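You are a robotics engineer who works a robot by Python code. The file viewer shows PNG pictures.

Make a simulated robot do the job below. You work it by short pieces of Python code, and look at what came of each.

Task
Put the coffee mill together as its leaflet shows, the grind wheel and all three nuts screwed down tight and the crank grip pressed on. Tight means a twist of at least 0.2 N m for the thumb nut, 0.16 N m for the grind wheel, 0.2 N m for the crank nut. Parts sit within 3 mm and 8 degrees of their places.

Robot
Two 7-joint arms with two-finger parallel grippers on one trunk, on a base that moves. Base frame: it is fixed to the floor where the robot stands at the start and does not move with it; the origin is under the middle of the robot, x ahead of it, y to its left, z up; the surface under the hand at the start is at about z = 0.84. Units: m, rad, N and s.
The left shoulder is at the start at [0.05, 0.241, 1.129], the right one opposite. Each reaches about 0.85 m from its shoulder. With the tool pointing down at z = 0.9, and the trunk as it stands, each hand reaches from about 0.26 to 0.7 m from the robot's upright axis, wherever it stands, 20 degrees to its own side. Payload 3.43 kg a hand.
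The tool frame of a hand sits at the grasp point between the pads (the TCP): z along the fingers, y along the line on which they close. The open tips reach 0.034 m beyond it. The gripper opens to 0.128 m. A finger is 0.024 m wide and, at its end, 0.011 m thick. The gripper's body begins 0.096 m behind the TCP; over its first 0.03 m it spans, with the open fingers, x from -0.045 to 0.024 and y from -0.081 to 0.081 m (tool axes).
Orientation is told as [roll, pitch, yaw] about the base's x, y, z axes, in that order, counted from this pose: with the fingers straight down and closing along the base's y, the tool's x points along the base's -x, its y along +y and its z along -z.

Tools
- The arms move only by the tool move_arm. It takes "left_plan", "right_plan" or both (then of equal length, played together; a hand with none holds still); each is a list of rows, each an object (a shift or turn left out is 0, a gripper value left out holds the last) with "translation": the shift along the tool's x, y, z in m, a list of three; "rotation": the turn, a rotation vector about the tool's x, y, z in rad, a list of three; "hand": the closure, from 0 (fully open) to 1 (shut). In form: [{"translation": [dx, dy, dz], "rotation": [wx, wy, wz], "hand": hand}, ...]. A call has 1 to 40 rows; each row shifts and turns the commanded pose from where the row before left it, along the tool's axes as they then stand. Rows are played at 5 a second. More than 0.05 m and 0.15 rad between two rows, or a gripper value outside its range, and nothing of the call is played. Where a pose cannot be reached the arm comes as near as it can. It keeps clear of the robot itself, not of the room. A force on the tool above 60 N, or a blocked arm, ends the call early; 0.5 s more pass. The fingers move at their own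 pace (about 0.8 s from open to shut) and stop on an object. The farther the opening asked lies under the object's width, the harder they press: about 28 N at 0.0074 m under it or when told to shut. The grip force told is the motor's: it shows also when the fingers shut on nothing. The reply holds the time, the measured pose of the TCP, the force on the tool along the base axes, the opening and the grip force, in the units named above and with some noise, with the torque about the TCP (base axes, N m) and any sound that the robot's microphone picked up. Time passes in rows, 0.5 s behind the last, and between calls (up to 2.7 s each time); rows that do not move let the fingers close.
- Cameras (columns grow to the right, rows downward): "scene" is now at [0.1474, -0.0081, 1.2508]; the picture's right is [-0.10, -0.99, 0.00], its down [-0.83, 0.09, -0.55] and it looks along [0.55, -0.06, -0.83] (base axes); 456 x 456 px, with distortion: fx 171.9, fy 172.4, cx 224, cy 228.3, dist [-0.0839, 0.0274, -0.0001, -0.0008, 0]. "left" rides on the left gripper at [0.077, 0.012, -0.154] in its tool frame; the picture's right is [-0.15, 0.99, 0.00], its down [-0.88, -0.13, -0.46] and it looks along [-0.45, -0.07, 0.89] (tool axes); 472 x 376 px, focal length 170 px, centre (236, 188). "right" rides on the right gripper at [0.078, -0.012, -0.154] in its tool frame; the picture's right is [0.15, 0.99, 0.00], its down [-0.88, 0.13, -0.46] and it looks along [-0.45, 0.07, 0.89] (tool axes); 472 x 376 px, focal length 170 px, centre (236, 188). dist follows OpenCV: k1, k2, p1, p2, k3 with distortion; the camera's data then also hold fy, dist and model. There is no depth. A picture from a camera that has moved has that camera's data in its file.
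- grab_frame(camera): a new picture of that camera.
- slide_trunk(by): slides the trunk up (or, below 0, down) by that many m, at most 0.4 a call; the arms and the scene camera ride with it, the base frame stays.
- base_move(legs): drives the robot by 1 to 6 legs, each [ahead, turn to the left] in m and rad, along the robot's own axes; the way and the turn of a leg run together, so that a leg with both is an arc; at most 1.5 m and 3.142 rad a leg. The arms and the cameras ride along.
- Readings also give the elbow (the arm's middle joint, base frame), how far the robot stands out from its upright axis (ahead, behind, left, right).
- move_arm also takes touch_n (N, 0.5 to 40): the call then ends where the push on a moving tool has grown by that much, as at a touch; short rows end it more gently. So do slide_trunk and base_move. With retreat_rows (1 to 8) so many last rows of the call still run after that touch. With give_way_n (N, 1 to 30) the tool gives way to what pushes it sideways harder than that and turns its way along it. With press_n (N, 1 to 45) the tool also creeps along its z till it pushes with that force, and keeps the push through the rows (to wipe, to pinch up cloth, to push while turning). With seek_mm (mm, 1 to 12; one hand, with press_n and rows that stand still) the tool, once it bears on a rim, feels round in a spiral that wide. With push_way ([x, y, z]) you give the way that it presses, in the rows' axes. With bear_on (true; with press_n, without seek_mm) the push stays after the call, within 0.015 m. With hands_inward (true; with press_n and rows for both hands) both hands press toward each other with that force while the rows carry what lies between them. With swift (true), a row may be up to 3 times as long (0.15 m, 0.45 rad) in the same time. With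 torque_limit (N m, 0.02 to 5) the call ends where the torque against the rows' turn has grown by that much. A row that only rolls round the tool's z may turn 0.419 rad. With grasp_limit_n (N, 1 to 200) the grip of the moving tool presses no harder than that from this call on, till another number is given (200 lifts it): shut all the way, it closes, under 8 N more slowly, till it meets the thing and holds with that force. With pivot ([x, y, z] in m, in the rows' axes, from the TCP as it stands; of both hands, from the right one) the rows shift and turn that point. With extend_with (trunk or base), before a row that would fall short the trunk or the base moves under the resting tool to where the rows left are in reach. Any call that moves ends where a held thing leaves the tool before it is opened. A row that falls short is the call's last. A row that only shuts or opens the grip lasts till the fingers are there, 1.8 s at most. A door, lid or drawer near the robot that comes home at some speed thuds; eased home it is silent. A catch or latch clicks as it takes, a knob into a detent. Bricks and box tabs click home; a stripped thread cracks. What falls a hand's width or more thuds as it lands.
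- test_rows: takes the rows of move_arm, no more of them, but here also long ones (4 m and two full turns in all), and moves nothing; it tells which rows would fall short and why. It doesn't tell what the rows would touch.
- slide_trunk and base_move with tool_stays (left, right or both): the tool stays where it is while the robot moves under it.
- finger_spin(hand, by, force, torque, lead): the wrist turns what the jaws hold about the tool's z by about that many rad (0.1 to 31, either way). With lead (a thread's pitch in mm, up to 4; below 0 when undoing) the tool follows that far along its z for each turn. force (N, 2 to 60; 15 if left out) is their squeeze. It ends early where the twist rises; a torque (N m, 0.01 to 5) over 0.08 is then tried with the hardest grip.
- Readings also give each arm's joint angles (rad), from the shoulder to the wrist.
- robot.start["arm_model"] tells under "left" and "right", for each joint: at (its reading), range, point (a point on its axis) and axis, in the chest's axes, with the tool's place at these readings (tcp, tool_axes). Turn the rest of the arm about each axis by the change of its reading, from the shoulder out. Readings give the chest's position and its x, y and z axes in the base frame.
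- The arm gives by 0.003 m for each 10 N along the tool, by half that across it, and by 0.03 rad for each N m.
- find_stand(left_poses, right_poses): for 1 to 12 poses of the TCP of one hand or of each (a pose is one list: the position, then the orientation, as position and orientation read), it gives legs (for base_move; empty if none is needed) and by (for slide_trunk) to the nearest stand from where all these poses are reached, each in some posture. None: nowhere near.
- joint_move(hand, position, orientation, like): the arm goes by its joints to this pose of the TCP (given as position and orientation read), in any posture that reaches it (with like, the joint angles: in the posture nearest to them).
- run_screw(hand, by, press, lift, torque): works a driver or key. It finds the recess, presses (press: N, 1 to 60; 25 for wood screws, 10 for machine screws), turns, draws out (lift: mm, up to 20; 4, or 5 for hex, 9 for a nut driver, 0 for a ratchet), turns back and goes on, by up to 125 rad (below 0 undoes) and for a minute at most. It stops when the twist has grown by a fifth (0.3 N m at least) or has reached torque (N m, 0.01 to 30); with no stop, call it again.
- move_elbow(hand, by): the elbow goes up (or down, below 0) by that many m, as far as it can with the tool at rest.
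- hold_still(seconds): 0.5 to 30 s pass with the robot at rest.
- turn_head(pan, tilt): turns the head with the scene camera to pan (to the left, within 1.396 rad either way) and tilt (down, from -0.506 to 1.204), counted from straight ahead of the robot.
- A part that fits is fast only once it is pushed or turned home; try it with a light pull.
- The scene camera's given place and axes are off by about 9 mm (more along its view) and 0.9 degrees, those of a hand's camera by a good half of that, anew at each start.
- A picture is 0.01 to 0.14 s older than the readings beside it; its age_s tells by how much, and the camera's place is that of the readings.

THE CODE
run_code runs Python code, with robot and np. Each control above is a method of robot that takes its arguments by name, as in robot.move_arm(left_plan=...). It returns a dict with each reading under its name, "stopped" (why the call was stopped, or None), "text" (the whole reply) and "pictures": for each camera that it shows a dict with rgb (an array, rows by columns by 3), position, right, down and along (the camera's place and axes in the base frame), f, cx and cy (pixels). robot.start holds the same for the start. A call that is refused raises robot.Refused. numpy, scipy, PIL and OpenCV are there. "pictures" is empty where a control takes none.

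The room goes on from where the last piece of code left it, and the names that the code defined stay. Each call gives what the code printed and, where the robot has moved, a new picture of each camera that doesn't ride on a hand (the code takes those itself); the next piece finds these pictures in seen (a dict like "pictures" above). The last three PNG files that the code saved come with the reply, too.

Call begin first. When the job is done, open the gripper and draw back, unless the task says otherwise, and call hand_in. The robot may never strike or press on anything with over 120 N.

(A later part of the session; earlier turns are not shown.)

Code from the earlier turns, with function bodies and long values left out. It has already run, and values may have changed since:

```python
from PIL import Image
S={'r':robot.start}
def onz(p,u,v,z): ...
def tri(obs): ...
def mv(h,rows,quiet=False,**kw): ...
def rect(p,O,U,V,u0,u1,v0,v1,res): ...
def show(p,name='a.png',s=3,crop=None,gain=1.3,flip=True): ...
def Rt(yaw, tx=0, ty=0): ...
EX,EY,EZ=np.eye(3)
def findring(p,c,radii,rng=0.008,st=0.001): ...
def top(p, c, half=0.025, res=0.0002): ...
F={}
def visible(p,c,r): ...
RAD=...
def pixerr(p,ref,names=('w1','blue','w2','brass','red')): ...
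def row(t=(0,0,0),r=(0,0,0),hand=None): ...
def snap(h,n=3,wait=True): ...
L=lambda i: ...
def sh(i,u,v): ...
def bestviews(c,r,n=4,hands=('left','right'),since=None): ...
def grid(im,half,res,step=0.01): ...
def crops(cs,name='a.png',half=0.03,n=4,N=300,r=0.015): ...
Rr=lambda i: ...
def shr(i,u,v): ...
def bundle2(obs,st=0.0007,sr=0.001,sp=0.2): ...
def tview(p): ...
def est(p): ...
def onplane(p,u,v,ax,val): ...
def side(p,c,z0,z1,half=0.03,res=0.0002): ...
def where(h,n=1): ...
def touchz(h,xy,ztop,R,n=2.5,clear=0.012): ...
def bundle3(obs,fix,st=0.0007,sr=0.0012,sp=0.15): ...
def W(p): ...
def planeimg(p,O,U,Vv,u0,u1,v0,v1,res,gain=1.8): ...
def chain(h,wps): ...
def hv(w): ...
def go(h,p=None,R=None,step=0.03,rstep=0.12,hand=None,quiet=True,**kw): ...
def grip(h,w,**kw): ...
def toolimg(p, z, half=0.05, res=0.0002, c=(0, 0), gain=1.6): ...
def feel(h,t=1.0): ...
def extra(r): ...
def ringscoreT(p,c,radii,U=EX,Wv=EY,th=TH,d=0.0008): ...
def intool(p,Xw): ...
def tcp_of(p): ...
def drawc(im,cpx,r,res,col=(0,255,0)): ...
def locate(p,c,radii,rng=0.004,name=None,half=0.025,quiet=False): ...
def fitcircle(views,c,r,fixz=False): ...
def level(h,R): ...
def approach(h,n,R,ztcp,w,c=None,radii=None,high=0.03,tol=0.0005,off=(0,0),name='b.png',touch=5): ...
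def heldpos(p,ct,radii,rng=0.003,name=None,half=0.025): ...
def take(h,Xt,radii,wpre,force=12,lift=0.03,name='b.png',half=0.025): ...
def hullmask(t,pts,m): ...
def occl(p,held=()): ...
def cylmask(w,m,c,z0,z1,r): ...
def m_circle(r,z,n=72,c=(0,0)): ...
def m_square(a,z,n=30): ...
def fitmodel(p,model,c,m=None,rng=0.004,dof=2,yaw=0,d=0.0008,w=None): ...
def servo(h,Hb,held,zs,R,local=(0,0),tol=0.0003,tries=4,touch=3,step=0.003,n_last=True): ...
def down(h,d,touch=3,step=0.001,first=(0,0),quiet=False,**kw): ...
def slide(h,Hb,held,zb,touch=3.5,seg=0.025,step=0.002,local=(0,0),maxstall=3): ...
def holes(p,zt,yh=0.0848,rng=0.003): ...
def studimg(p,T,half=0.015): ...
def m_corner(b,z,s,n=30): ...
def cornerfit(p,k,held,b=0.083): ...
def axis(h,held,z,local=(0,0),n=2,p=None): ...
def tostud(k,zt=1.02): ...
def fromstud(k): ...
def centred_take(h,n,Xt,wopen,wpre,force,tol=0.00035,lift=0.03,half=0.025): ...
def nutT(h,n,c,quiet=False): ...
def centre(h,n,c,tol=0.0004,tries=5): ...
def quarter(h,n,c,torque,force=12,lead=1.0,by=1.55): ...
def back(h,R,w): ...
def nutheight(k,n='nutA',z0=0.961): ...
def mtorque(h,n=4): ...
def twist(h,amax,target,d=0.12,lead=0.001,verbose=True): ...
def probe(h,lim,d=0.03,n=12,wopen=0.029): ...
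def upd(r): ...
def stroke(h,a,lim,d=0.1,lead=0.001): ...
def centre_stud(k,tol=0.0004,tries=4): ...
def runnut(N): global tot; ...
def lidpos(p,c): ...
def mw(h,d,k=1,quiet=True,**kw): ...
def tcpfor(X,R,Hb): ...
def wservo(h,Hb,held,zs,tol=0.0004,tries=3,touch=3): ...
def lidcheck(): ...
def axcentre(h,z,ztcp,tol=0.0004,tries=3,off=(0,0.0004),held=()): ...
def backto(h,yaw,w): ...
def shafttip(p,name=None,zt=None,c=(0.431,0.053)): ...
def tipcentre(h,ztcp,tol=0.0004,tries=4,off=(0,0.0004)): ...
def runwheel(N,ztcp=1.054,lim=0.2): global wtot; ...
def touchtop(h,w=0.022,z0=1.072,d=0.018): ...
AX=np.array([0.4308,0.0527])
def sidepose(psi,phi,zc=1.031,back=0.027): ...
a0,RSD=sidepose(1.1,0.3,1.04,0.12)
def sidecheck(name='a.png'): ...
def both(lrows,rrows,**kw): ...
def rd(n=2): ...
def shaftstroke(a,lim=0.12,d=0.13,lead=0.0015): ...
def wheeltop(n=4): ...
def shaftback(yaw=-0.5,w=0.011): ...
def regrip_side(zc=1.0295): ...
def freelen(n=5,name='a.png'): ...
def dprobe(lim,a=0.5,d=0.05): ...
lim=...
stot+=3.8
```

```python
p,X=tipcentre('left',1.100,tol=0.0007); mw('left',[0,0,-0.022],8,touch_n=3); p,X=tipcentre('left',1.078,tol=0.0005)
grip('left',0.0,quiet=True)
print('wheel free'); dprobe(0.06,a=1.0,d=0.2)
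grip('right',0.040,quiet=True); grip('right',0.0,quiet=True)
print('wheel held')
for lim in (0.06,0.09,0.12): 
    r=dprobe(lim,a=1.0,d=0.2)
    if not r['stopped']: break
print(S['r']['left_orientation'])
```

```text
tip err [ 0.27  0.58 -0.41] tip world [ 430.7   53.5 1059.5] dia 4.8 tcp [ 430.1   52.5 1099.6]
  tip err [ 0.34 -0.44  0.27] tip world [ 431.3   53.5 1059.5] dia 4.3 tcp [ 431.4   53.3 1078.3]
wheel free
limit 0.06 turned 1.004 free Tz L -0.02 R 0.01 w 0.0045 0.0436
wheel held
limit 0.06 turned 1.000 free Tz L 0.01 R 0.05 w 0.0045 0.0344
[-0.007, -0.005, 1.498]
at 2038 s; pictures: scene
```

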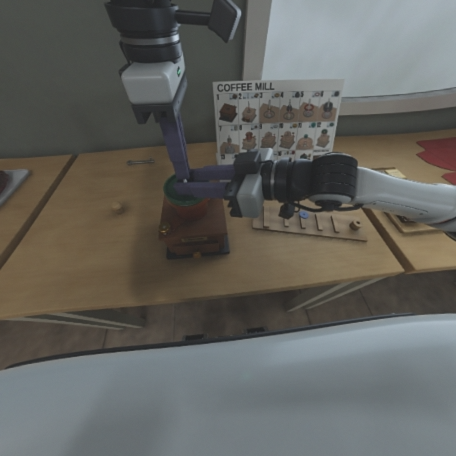

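```python
stot+=1.0
r=dprobe(0.08,a=3.0,d=0.2); stot+=3
for i in range(2):
    if r['stopped']: break
    shaftback(); p,X=tipcentre('left',1.078,tol=0.0006); grip('left',0.0,quiet=True)
    r=dprobe(0.08,a=5.0,d=0.25); stot+=5
print(stot/2/np.pi)
shaftback(); mw('left',[0,0,0.026],3)
p=freelen(name='b.png')
grip('right',0.044,quiet=True); p=freelen(name='a.png'); wheeltop()
```

```text
limit 0.08 turned 2.996 free Tz L -0.04 R -0.04 w 0.0046 0.0344
  tip err [ 0.37  0.36 -0.38] tip world [ 430.9   56.3 1059.5] dia 3.5 tcp [ 430.6   55.4 1077.6]
limit 0.08 turned -1.291 free Tz L -0.01 R 0.06 w 0.0046 0.0344
  tip err [-0.34  0.03 -0.39] tip world [ 431.5   55.8 1059.5] dia 4.1 tcp [ 430.7   55.4 1077.6]
limit 0.08 turned -1.287 free Tz L -0.02 R 0.04 w 0.0045 0.0344
6.820095929198915
  wheel top 1.0274 over lid edge 5.0 mm
at 2080 s; pictures: scene, b.png, a.png
```

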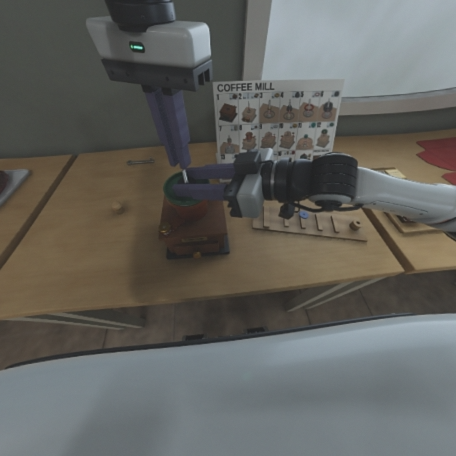

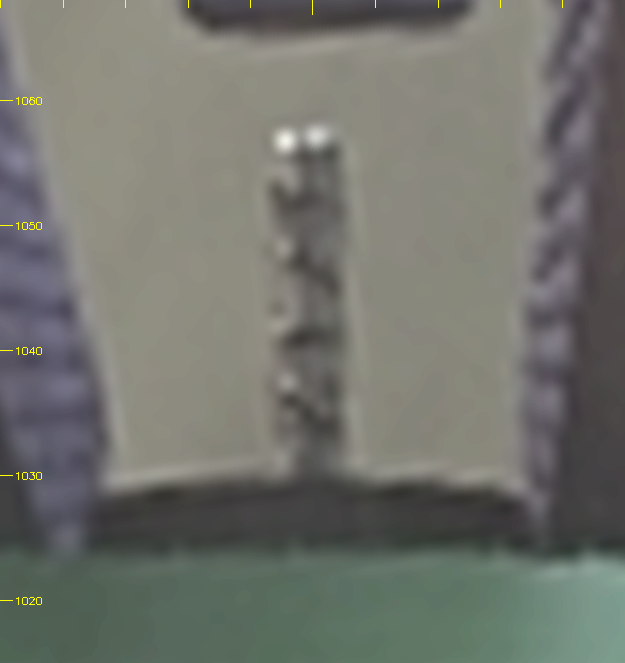

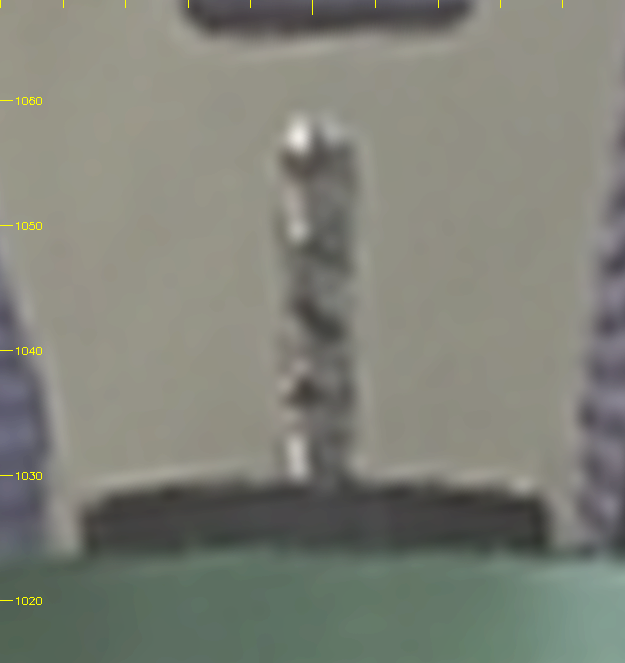

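```python
grip('right',0.05,quiet=True)
T,p,info=axis('left',(),1.03); print(info, shafttip(p)[0], S['r']['robot x, y, heading'], S['r']['chest position'])
ZTIP=1.0585
p,X=tipcentre('left',1.100,tol=0.0007); mw('left',[0,0,-0.014],7,touch_n=3); p,X=tipcentre('left',1.084,tol=0.0005)
r=grip('left',0.0)
for i in range(7):
    r=mv('left',[row([0,0,0.0012]),row(),row(),row()],quiet=True); print(r['left_position'][2],r['left_contact_force'],r.get('left_mean force'),r['left_width'])
    if r['left_contact_force'][2]>22: break
grip('left',0.011,quiet=True); print(where('left')[0])
```

```text
(array([0.4311, 0.0524, 0.    ]), np.float64(-0.0013364827418716246), np.float64(3.7597475051879883), 66) [0.4307 0.052  1.0595] [-0.0003, -0.0011, 0.005] [0.001, -0.0001, 1.1281]
  tip err [-0.14  0.26 -0.34] tip world [ 431.6   53.5 1058.5] dia 4.0 tcp [ 430.7   52.9 1099.7]
  tip err [ 0.03 -0.06  0.23] tip world [ 431.2   53.  1058.5] dia 4.0 tcp [ 430.8   52.6 1084.2]
left t 2090.8 p [0.4307, 0.0525, 1.0843] o [0.007, -0.011, -0.5] F [0.1, -1.0, 0.1] T [-0.01, -0.01, -0.03] w 0.0046 g 27.9 stop None
   > left joints allow a turn about the tool's z of: [0.698, -5.934]
1.0846 [-1.1, -0.2, 3.1] [0.05, -0.15, 2.26] 0.0046
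1.0846 [1.2, 0.0, 4.7] [0.68, -0.06, 4.6] 0.0046
1.0845 [0.6, 0.3, 5.7] [-0.15, 0.34, 6.82] 0.0046
1.0845 [-0.6, 0.7, 8.9] [-0.26, -0.04, 8.56] 0.0046
1.0845 [0.5, -0.7, 11.8] [-0.01, 0.32, 12.35] 0.0046
1.0832 [-0.1, 0.0, 13.0] [0.24, 0.03, 14.14] 0.0046
1.0827 [0.3, 0.2, 14.7] [-0.2, -0.25, 14.92] 0.0046
[0.4314 0.0523 1.0827]
at 2098 s; pictures: scene
```

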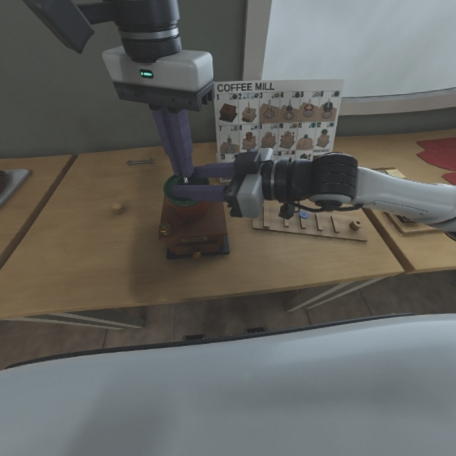

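```python
grip('left',0.03,quiet=True); mw('left',[0,0,0.05],4)
mw('right',[0,0,0.012],3,touch_n=4)
a,_=sidepose(1.1,0.3,1.045,0.10); go('right',a,RSD,step=0.015)
go('right',[0.42,-0.15,1.07],Rt(0.9,0,-0.6),step=0.02)
go('right',[0.44,-0.26,1.05],Rt(0))
go('left',[0.50,0.20,1.13],Rt(0.2,0,-0.2),hand=hv(0.06))
RC=Rt(0.0,0,-0.65)
print(robot.test_rows(left_plan=chain('left',[([0.66,0.29,0.98],RC),([0.765,0.335,0.895],RC)]))['text'])
go('left',[0.66,0.29,0.98],RC)
pc1=snap('left',3); show(pc1,'a.png',4,crop=(136,60,336,260),gain=1.5)
go('left',[0.755,0.33,0.905],RC,step=0.015)
pc2=snap('left',4); show(pc2,'b.png',4,crop=(96,60,336,260),gain=1.5)
```

```text
every row is in reach
at 2114 s; pictures: scene, a.png, b.png
```

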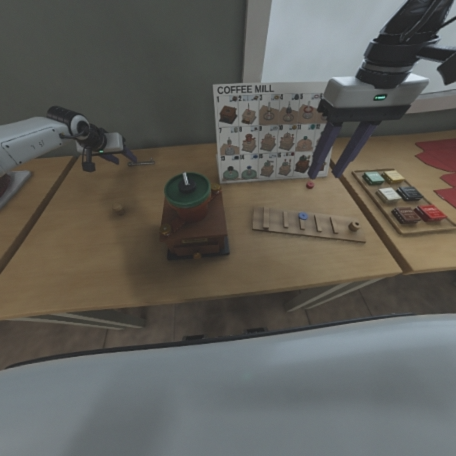

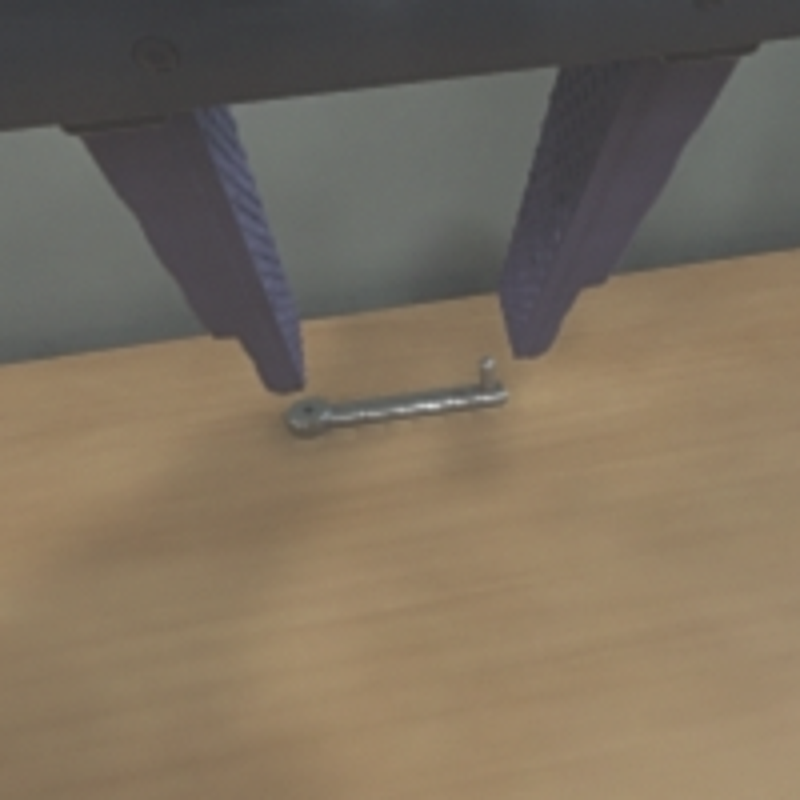

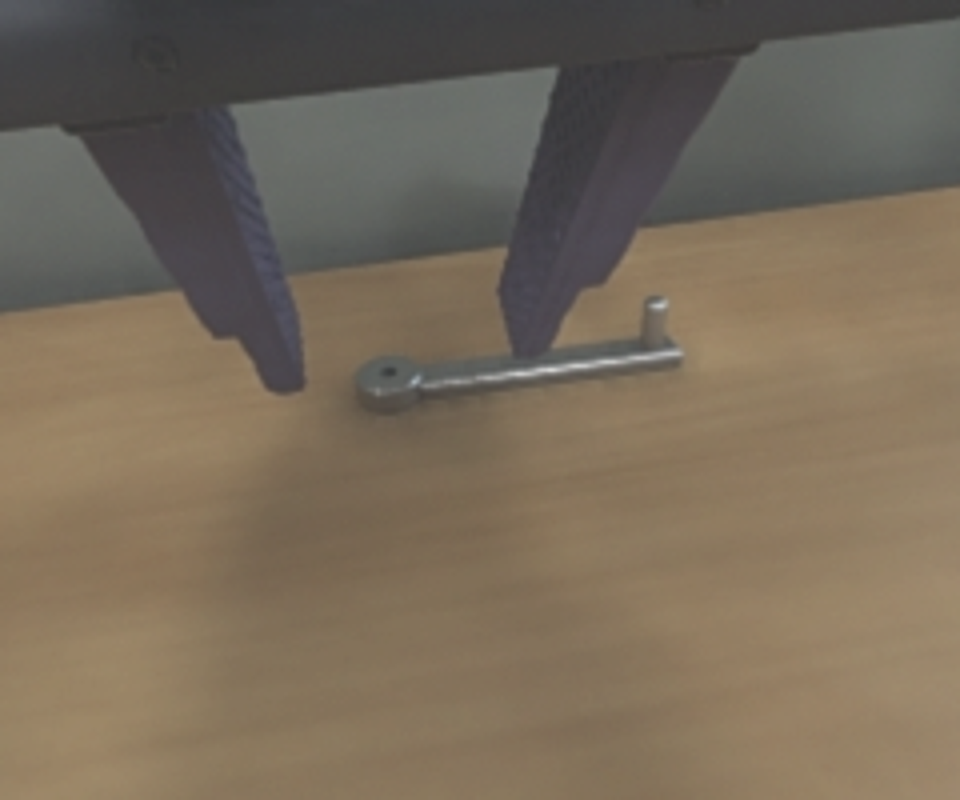

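```python
def cr(u,v,s,crop): # pixel in a flipped crop -> raw pixel
    return crop[2]-1-((u+0.5)/s-0.5), crop[3]-1-((v+0.5)/s-0.5)
c1=(136,60,336,260); c2=(96,60,336,260)
w1,w2=W(pc1),W(pc2)
print('hole',tri([(w1,*cr(309,410,4,c1)),(w2,*cr(389,373,4,c2))]))
print('pin top',tri([(w1,*cr(488,360,4,c1)),(w2,*cr(655,301,4,c2))]))
print('hole on z', onz(w2,*cr(389,373,4,c2),0.848), onz(w2,*cr(389,373,4,c2),0.850))
Image.fromarray(np.clip(top(w2,[0.795,0.29,0.849],0.07,0.00015)*1.6,0,255).astype(np.uint8)).save('a.png')
Image.fromarray(planeimg(w2,[0.795,0,0],-EY,EZ,-0.36,-0.22,0.825,0.885,0.00013,1.6)).save('b.png')
```

```text
hole (array([0.8027, 0.3344, 0.8482]), [0.5, 0.5])
pin top (array([0.8016, 0.2374, 0.8629]), [0.4, 0.4])
hole on z [0.8038 0.3345 0.848 ] [0.8007 0.3347 0.85  ]
at 2114 s; pictures: a.png, b.png
```

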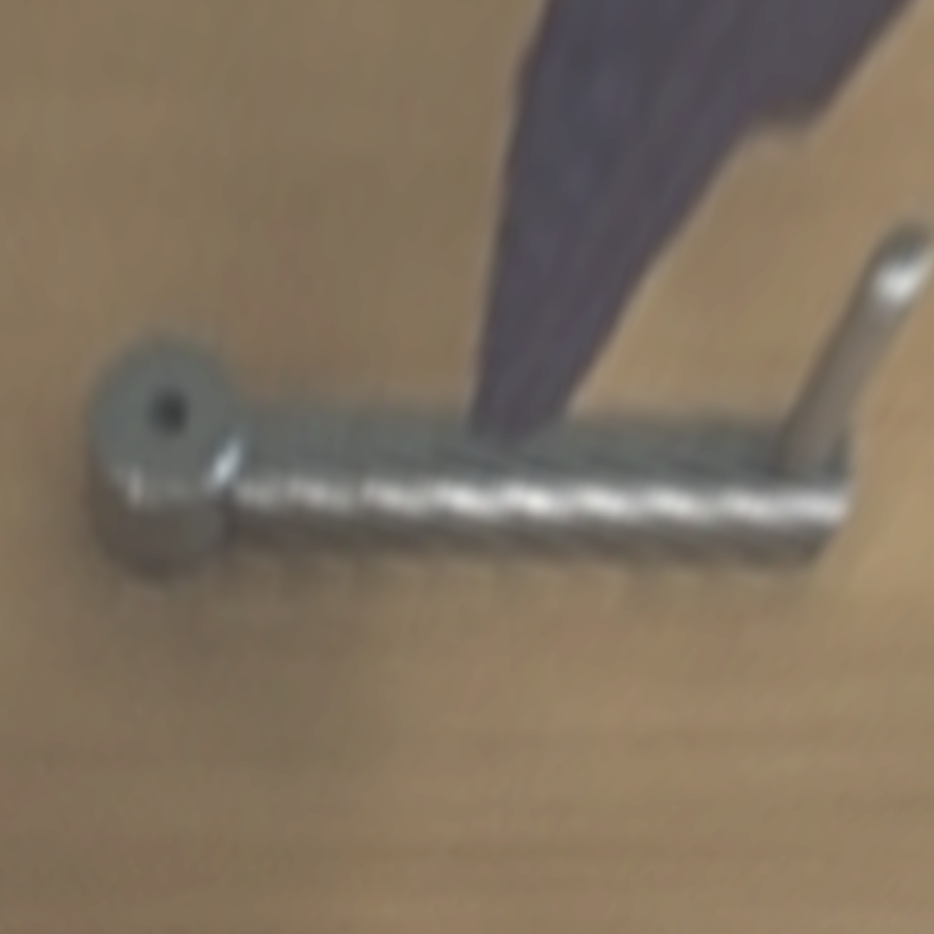

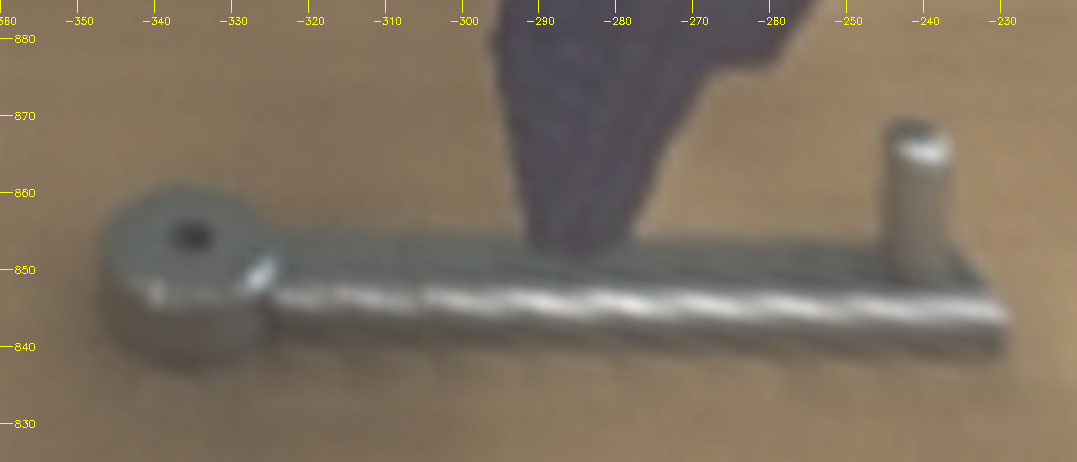

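```python
PIN=np.array([0.8012,0.2375])
def tipto(h,X,R,**kw): return go(h,np.array(X,float)-0.034*R[:,2],R,**kw)
print(robot.test_rows(left_plan=chain('left',[(np.array([PIN[0]-0.01,PIN[1],0.89])-0.034*RC[:,2],RC),(np.array([PIN[0]+0.006,PIN[1],0.855])-0.034*RC[:,2],RC)]))['text'])
tipto('left',[PIN[0]-0.01,PIN[1],0.888],RC,hand=hv(0.03),step=0.015)
pc3=snap('left',4); show(pc3,'a.png',6,crop=(166,110,316,230),gain=1.5)
Image.fromarray(planeimg(W(pc3),[PIN[0],0,0],-EY,EZ,-0.27,-0.205,0.83,0.885,0.0001,1.6)).save('b.png')
print(S['r']['left_joint angles'])
```

```text
every row is in reach
[1.593, 0.374, -1.773, 0.782, -1.726, 0.867, -2.616]
at 2116 s; pictures: scene, a.png, b.png
```

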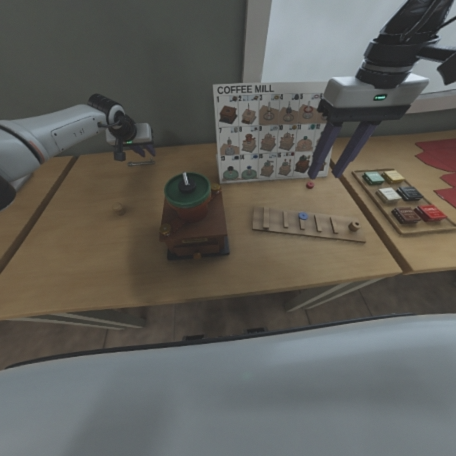

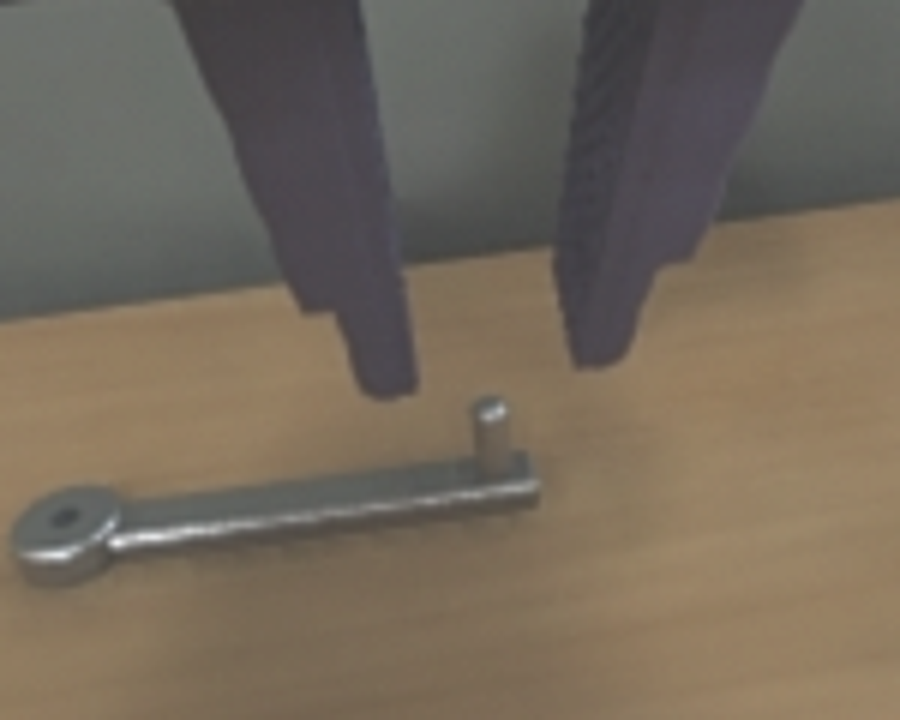

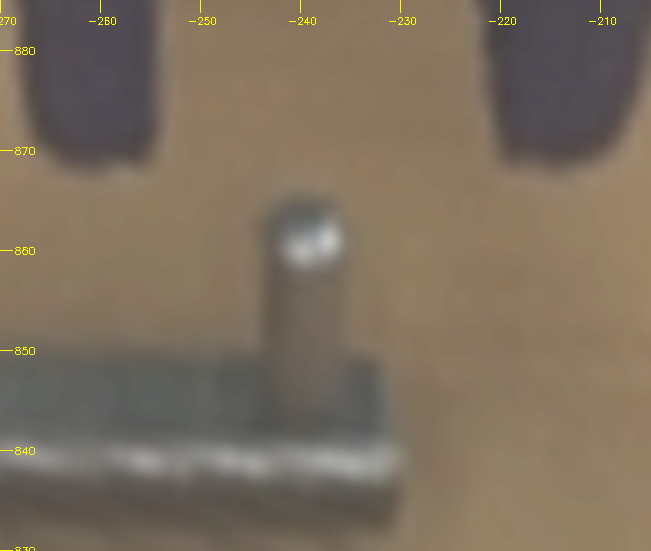

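```python
c3=(166,110,316,230); w3=W(pc3)
print('pin top',tri([(w3,*cr(490,408,6,c3)),(w2,*cr(655,303,4,c2))]))
print('hole',tri([(w3,*cr(65,517,6,c3)),(w2,*cr(389,373,4,c2))]))
PIN=np.array([0.799,0.2395])
tipto('left',[PIN[0]+0.002,PIN[1],0.870],RC,step=0.006,touch_n=3)
r=tipto('left',[PIN[0]+0.006,PIN[1],0.856],RC,step=0.002,touch_n=3,hand=hv(0.02))
p=snap('left',3); t,Ra=tcp_of(p); print('tip',t+0.034*Ra[:,2],r['stopped'])
show(p,'a.png',6,crop=(166,110,316,230),gain=1.5)
Image.fromarray(planeimg(W(p),[PIN[0],0,0],-EY,EZ,-0.27,-0.205,0.83,0.885,0.0001,1.6)).save('b.png')
```

```text
pin top (array([0.7974, 0.2397, 0.8648]), [0.1, 0.1])
hole (array([0.7994, 0.3348, 0.8511]), [0.2, 0.2])
tip [0.8049 0.2398 0.8555] None
at 2120 s; pictures: scene, a.png, b.png
```

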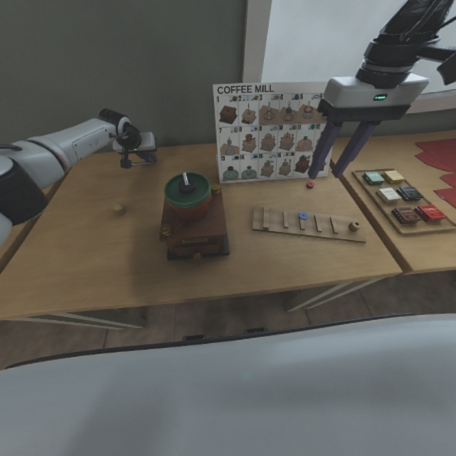

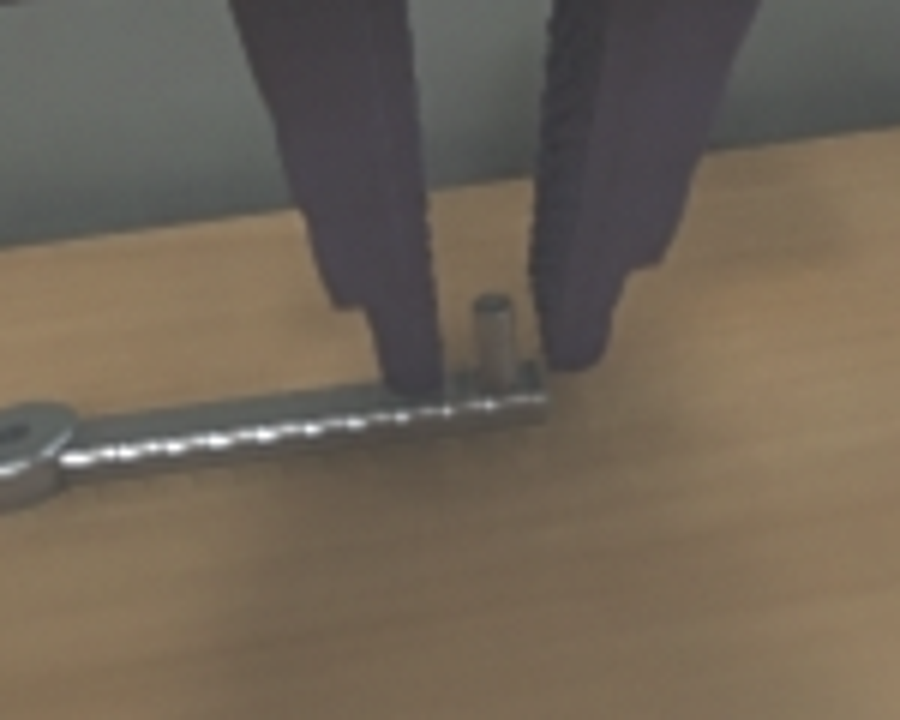

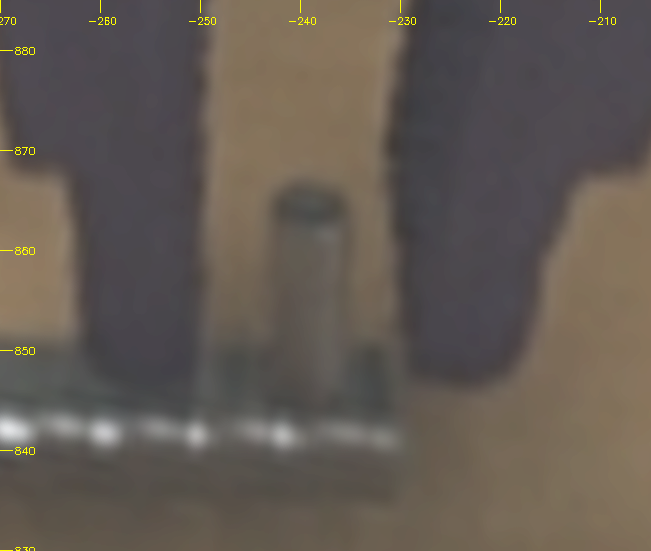

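```python
grip('left',0.014,quiet=True); grip('left',0.0,grasp_limit_n=8,quiet=True); r=grip('left',0.0,grasp_limit_n=200)
pa=snap('left',2); ta,_=tcp_of(pa)
mw('left',[0,0,0.012],8)
pb=snap('left',2); print(tcp_of(pb)[0]-ta, mtorque('left',3), S['r']['left_width'])
show(pa,'a.png',4,crop=(166,110,366,230),gain=1.5); show(pb,'b.png',4,crop=(166,110,366,230),gain=1.5)
```

```text
left t 2122.1 p [0.7843, 0.2403, 0.8823] o [0.002, -0.652, -0.002] F [0.7, 0.3, 0.5] T [-0.03, 0.01, 0.01] w 0.0072 g 6.5 stop None
   > left joints allow a turn about the tool's z of: [0.175, -5.76]
[-0.0001 -0.0001  0.0116] (array([-0.0833,  0.1833, -0.53  ]), array([-0.01  ,  0.0233,  0.0267])) 0.0072
at 2127 s; pictures: scene, a.png, b.png
```

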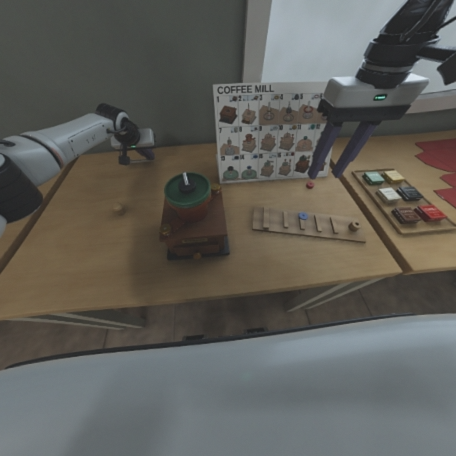

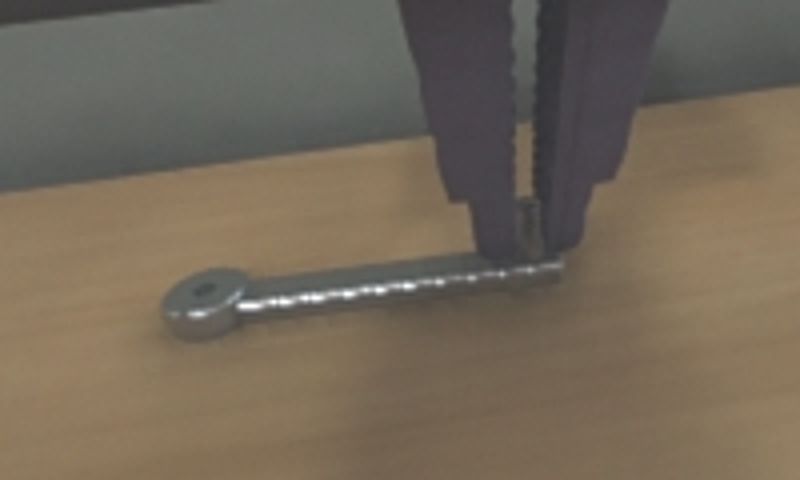

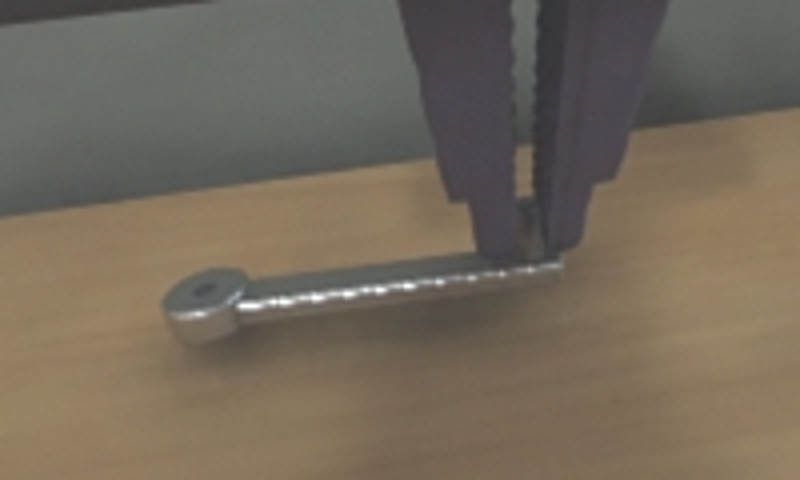

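```python
print(S['r']['left_finger_force'])
t,Ra=where('left')
tg=t+np.array([-0.19,0.02,0.003])
print(robot.test_rows(left_plan=chain('left',[(tg,RC)]))['text'])
go('left',tg,RC,step=0.008)
pb=snap('left',2); show(pb,'b.png',4,crop=(166,110,366,230),gain=1.5)
r=mw('left',[0,0,-0.018],18,touch_n=2.5,quiet=False); print(where('left')[0]-ta)
mv('left',[row(hand=hv(0.012)),row(),row(hand=hv(0.022)),row(),row(),row()],quiet=True)
mw('left',[0,0,0.04],5)
pb=snap('left',2); show(pb,'a.png',4,crop=(166,60,366,230),gain=1.5)
```

```text
6.0
every row is in reach
left t 2136.4 p [0.5938, 0.2594, 0.8832] o [0.003, -0.645, -0.001] F [-0.1, 0.1, 0.0] T [0.0, -0.01, -0.01] w 0.0072 g 6.5 stop stopped in row 18 (left hand): the force on the tool changed by as much as was asked; the commanded pose now lies on the row's line, as far along as the tool got
   > left joints allow a turn about the tool's z of: [1.396, -5.76]
   > stopped in row 18 (left hand): the force on the tool changed by as much as was asked; the commanded pose now lies on the row's line, as far along as the tool got
[-0.1902  0.0195  0.0002]
at 2140 s; pictures: scene, b.png, a.png
```

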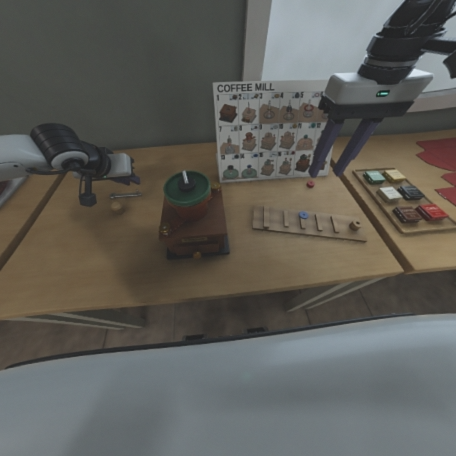

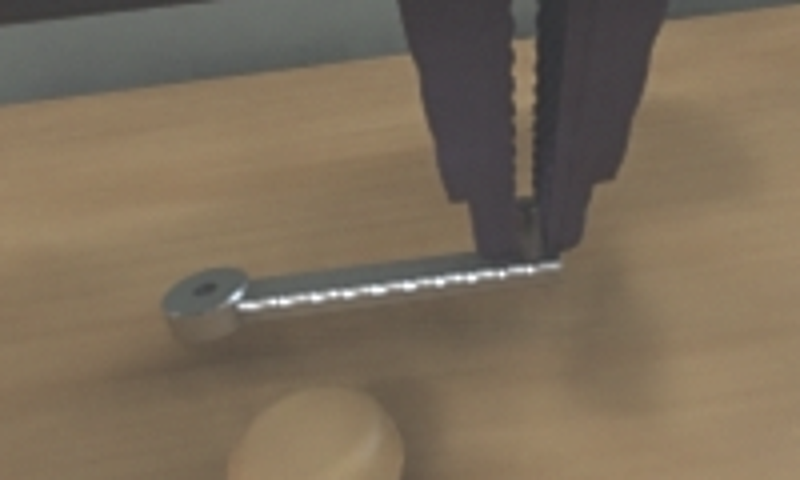

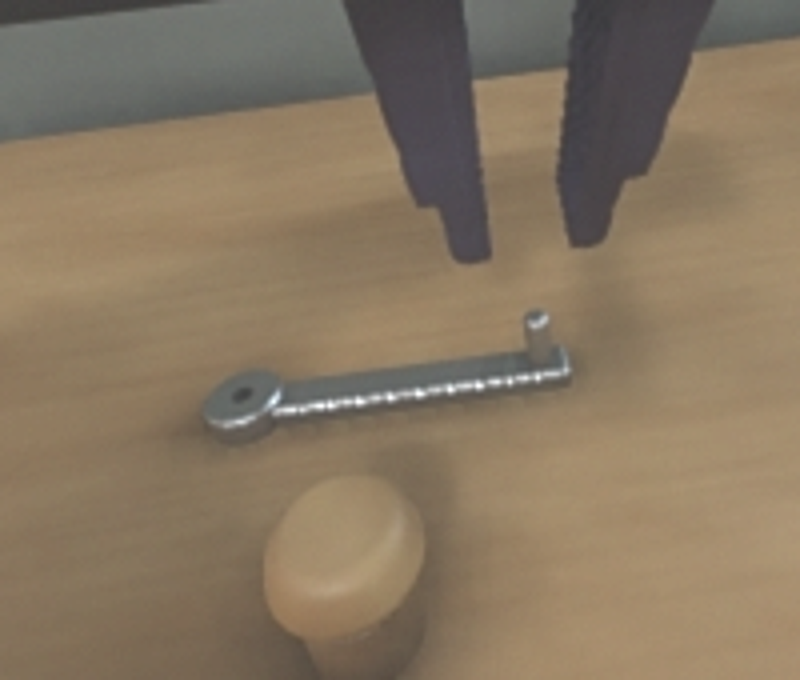

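```python
HUB=np.array([0.609,0.3545,0.850])
RK=Rt(np.pi/2)
go('left',[0.60,0.30,0.97],Rt(0.5,0,-0.2),hand=hv(0.035),grasp_limit_n=200)
go('left',[0.609,0.37,0.93],RK)
pk1=snap('left',4)
go('left',[0.609,0.40,0.905],RK,step=0.015)
pk2=snap('left',6)
X,sc=findring(W(pk2),HUB,[0.0113,0.003],rng=0.004); print(X,sc)
print(fitcircle([W(pk1),W(pk2)],X,0.003))
Image.fromarray(np.clip(top(W(pk2),X,0.02,0.00005)*1.8,0,255).astype(np.uint8)).save('a.png')
Image.fromarray(np.clip(top(W(pk2),[0.609,0.305,0.8465],0.07,0.00015)*1.6,0,255).astype(np.uint8)).save('b.png')
```

```text
[0.6098 0.3552 0.85  ] 0.9365502888942833
[609.6822 354.8133 850.7879   3.0809]
at 2146 s; pictures: scene, a.png, b.png
```

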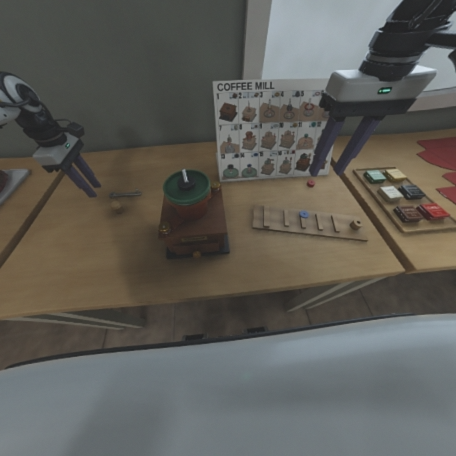

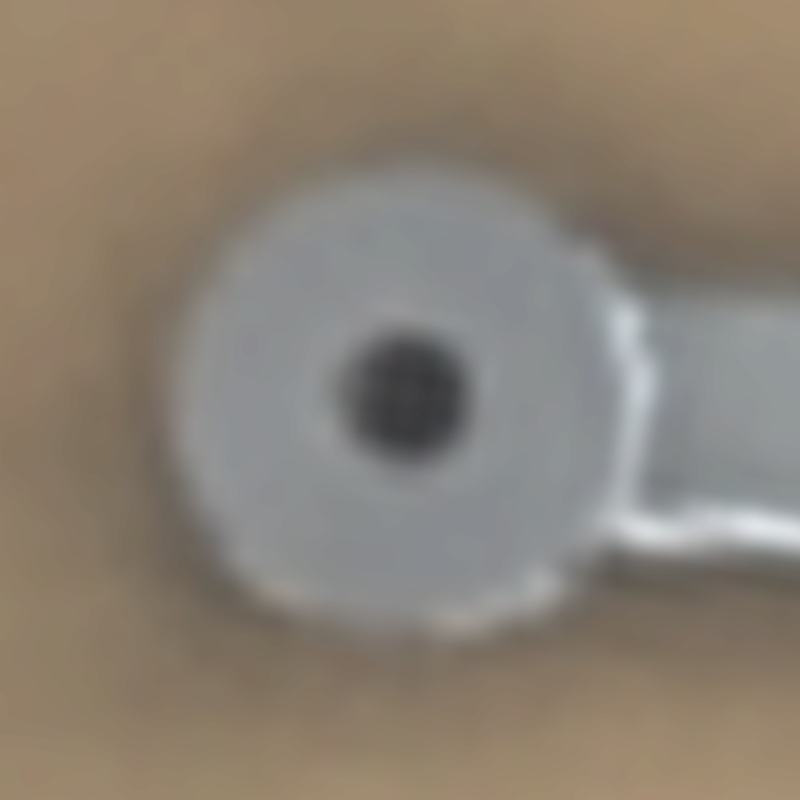

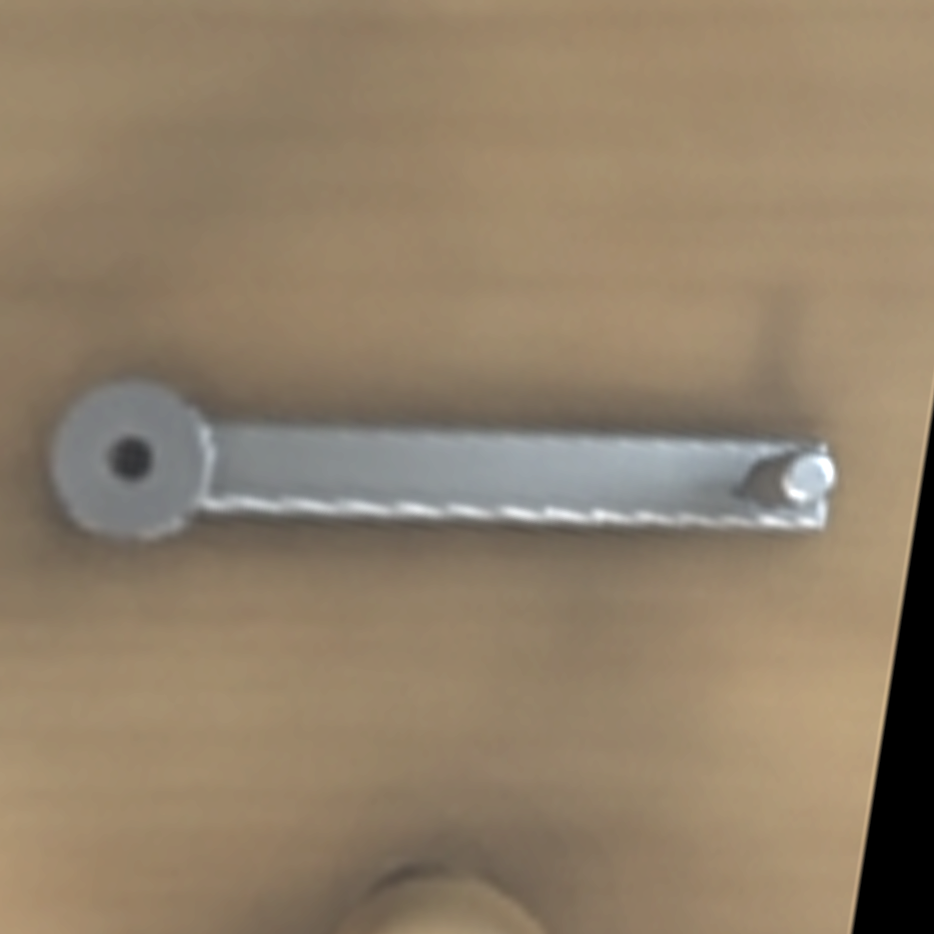

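```python
HUB=np.array([0.6098,0.3551,0.8505])
go('left',[0.60,0.36,0.96],RK)
go('right',[0.43,-0.08,1.12],Rt(0),hand=hv(0.013)); go('right',[AX[0],AX[1],1.105],Rt(0),step=0.02)
p,X=tipcentre('right',1.100,tol=0.0006,off=(0,0))
mw('right',[0,0,-0.032],12,touch_n=3); p,X=tipcentre('right',1.068,tol=0.0005,off=(0,0))
r=grip('right',0.0,grasp_limit_n=200)
for i in range(9):
    r=mv('right',[row([0,0,0.0012]),row(),row(),row()],quiet=True); print(r['right_position'][2],r.get('right_mean force'),r['right_width'],r['right_finger_force'])
    if r['right_contact_force'][2]>24 or r['right_position'][2]<1.0645: break
grip('right',0.013,quiet=True); print(where('right')[0])
```

```text
tip err [-1.89 -0.77  0.15] tip world [ 430.5   51.7 1058.5] dia 6.0 tcp [ 428.5   52.3 1100.1]
  tip err [-0.59  0.32 -0.03] tip world [ 430.4   53.1 1058.5] dia 4.4 tcp [ 429.8   52.8 1068. ]
right t 2162.5 p [0.4303, 0.0527, 1.0696] o [0.006, -0.003, -0.002] F [1.6, -0.2, 0.9] T [-0.02, 0.01, -0.03] w 0.0047 g 28.1 stop None
   > right joints allow a turn about the tool's z of: [5.411, -1.222]
1.0696 [-0.57, -0.05, 4.52] 0.0047 28.1
1.0696 [-0.39, -0.21, 6.09] 0.0047 28.0
1.0696 [-0.86, -0.27, 8.1] 0.0047 28.2
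1.0696 [-0.28, -0.42, 10.29] 0.0047 28.2
1.0696 [-0.95, -0.52, 12.11] 0.0047 28.4
1.0695 [-0.27, -0.31, 14.09] 0.0047 28.1
1.0686 [-0.45, -0.66, 15.31] 0.0047 27.7
1.0669 [0.11, -0.68, 15.55] 0.0047 27.6
1.0641 [-0.03, -0.99, 15.99] 0.0047 27.6
[0.4303 0.0526 1.0662]
at 2173 s; pictures: scene
```

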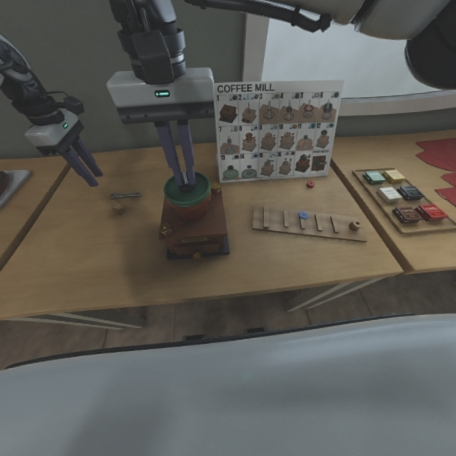

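```python
grip('right',0.03,quiet=True); mw('right',[0,0,0.055],4); go('right',[0.43,-0.08,1.12],Rt(0)); go('right',[0.44,-0.24,1.06],Rt(0))
YK=1.5*np.pi-0.036; RK=Rt(YK); print(RK[:,0])
G=HUB[:2]-0.036*RK[:2,0]
go('left',[0.60,0.34,0.96],Rt(3.14)); go('left',[G[0],G[1],0.93],RK,hand=hv(0.028))
RAD['crank']=[0.0117,0.0032]; F['crank']=HUB.copy()
p,X,Xt=approach('left','crank',RK,0.8755,0.028,high=0.03,off=(0.036,0.0004))
Image.fromarray(np.clip(rect(tview(p),np.array([0.0,0,0.029]),-EY,-EX,-0.03,0.03,-0.055,0.05,0.00012)*1.5,0,255).astype(np.uint8)).save('a.png')
print(S['r']['left_joint angles'])
```

```text
[0.036  0.9994 0.    ]
  at z 0.9056 part in tool [35.14 -0.79 55.05] step [-0.9 -1.1 18.1]
  at z 0.8863 part in tool [37.35  1.52 35.75] step [1.3 1.2 7.8]
  at z 0.8792 part in tool [35.19  0.66 28.61] step [-0.9  0.3  3.6]
  at z 0.8765 part in tool [36.06 -0.45 25.91] step [-0.  -0.8  0.9]
  at z 0.8745 part in tool [37.08  0.85 23.96] step [ 1.1  0.5 -1. ]
world [0.6105 0.355  0.8505] tool(mm) [35.87  0.71 25.45] score 0.90
tcp [0.6084 0.3193 0.876 ]
[1.677, 0.572, -1.899, 0.925, -1.335, 1.408, 1.85]
at 2192 s; pictures: scene, b.png, a.png
```

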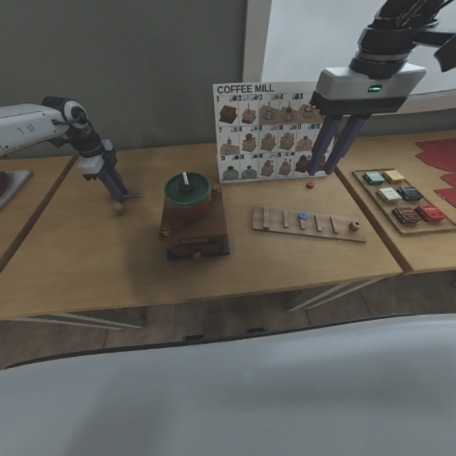

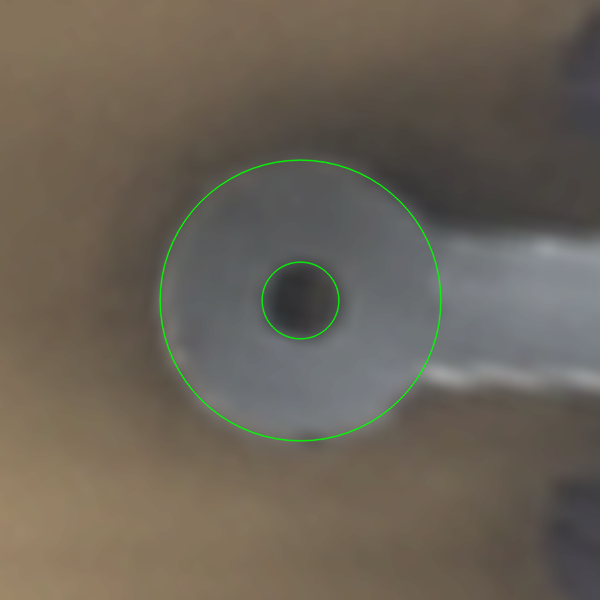

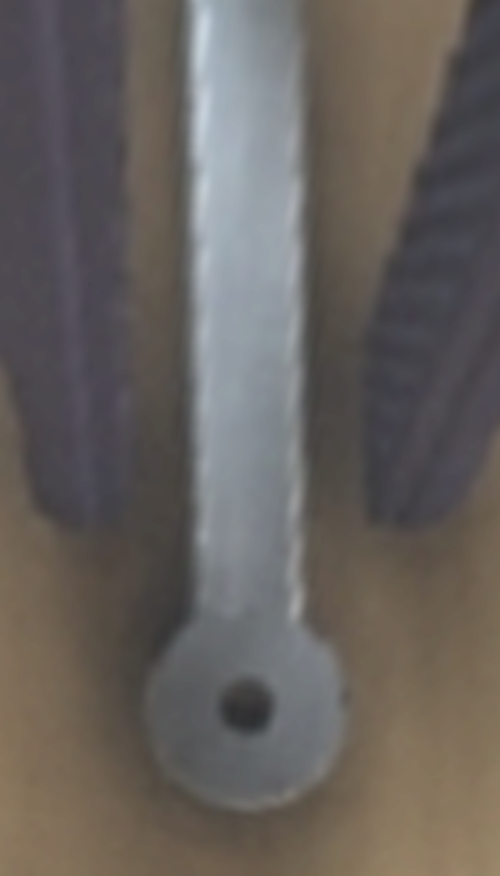

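```python
r,t=down('left',0.003,3,0.0006); 
if r['stopped']: mv('left',[row([0,0,-0.0007])],quiet=True)
p=snap('left',2); X,Xt=locate(p,F['crank'],RAD['crank'])
p,H=take('left',Xt,RAD['crank'],0.02,200,lift=0.03,half=0.02)
print(mtorque('left',2))
Image.fromarray(np.clip(rect(tview(p),np.array([0.0,0,0.029]),-EY,-EX,-0.03,0.03,-0.055,0.07,0.00014)*1.5,0,255).astype(np.uint8)).save('a.png')
```

```text
down: tcp [0.6093 0.3196 0.8733] F [-0.6, 0.4, 1.7] T [-0.02, 0.03, 0.02] w 0.0284 free []
world [0.6107 0.3552 0.8505] tool(mm) [35.63  0.11 22.76] score 0.94
left t 2195.5 p [0.609, 0.3193, 0.8748] o [-0.002, 0.0, -1.609] F [1.0, -0.1, 2.7] T [-0.04, 0.0, 0.03] w 0.0128 g 27.9 stop None
   > left joints allow a turn about the tool's z of: [4.712, -1.222]
held at (tool mm) [36.09  0.34 22.76] score 0.73
held at (tool mm) [35.18  0.64 22.76] score 0.63
width 0.0128 force 27.6 [0.2, -0.4, -0.2]
(array([-0.075, -0.03 , -0.14 ]), array([-0.005, -0.005, -0.025]))
at 2199 s; pictures: scene, b.png, a.png
```

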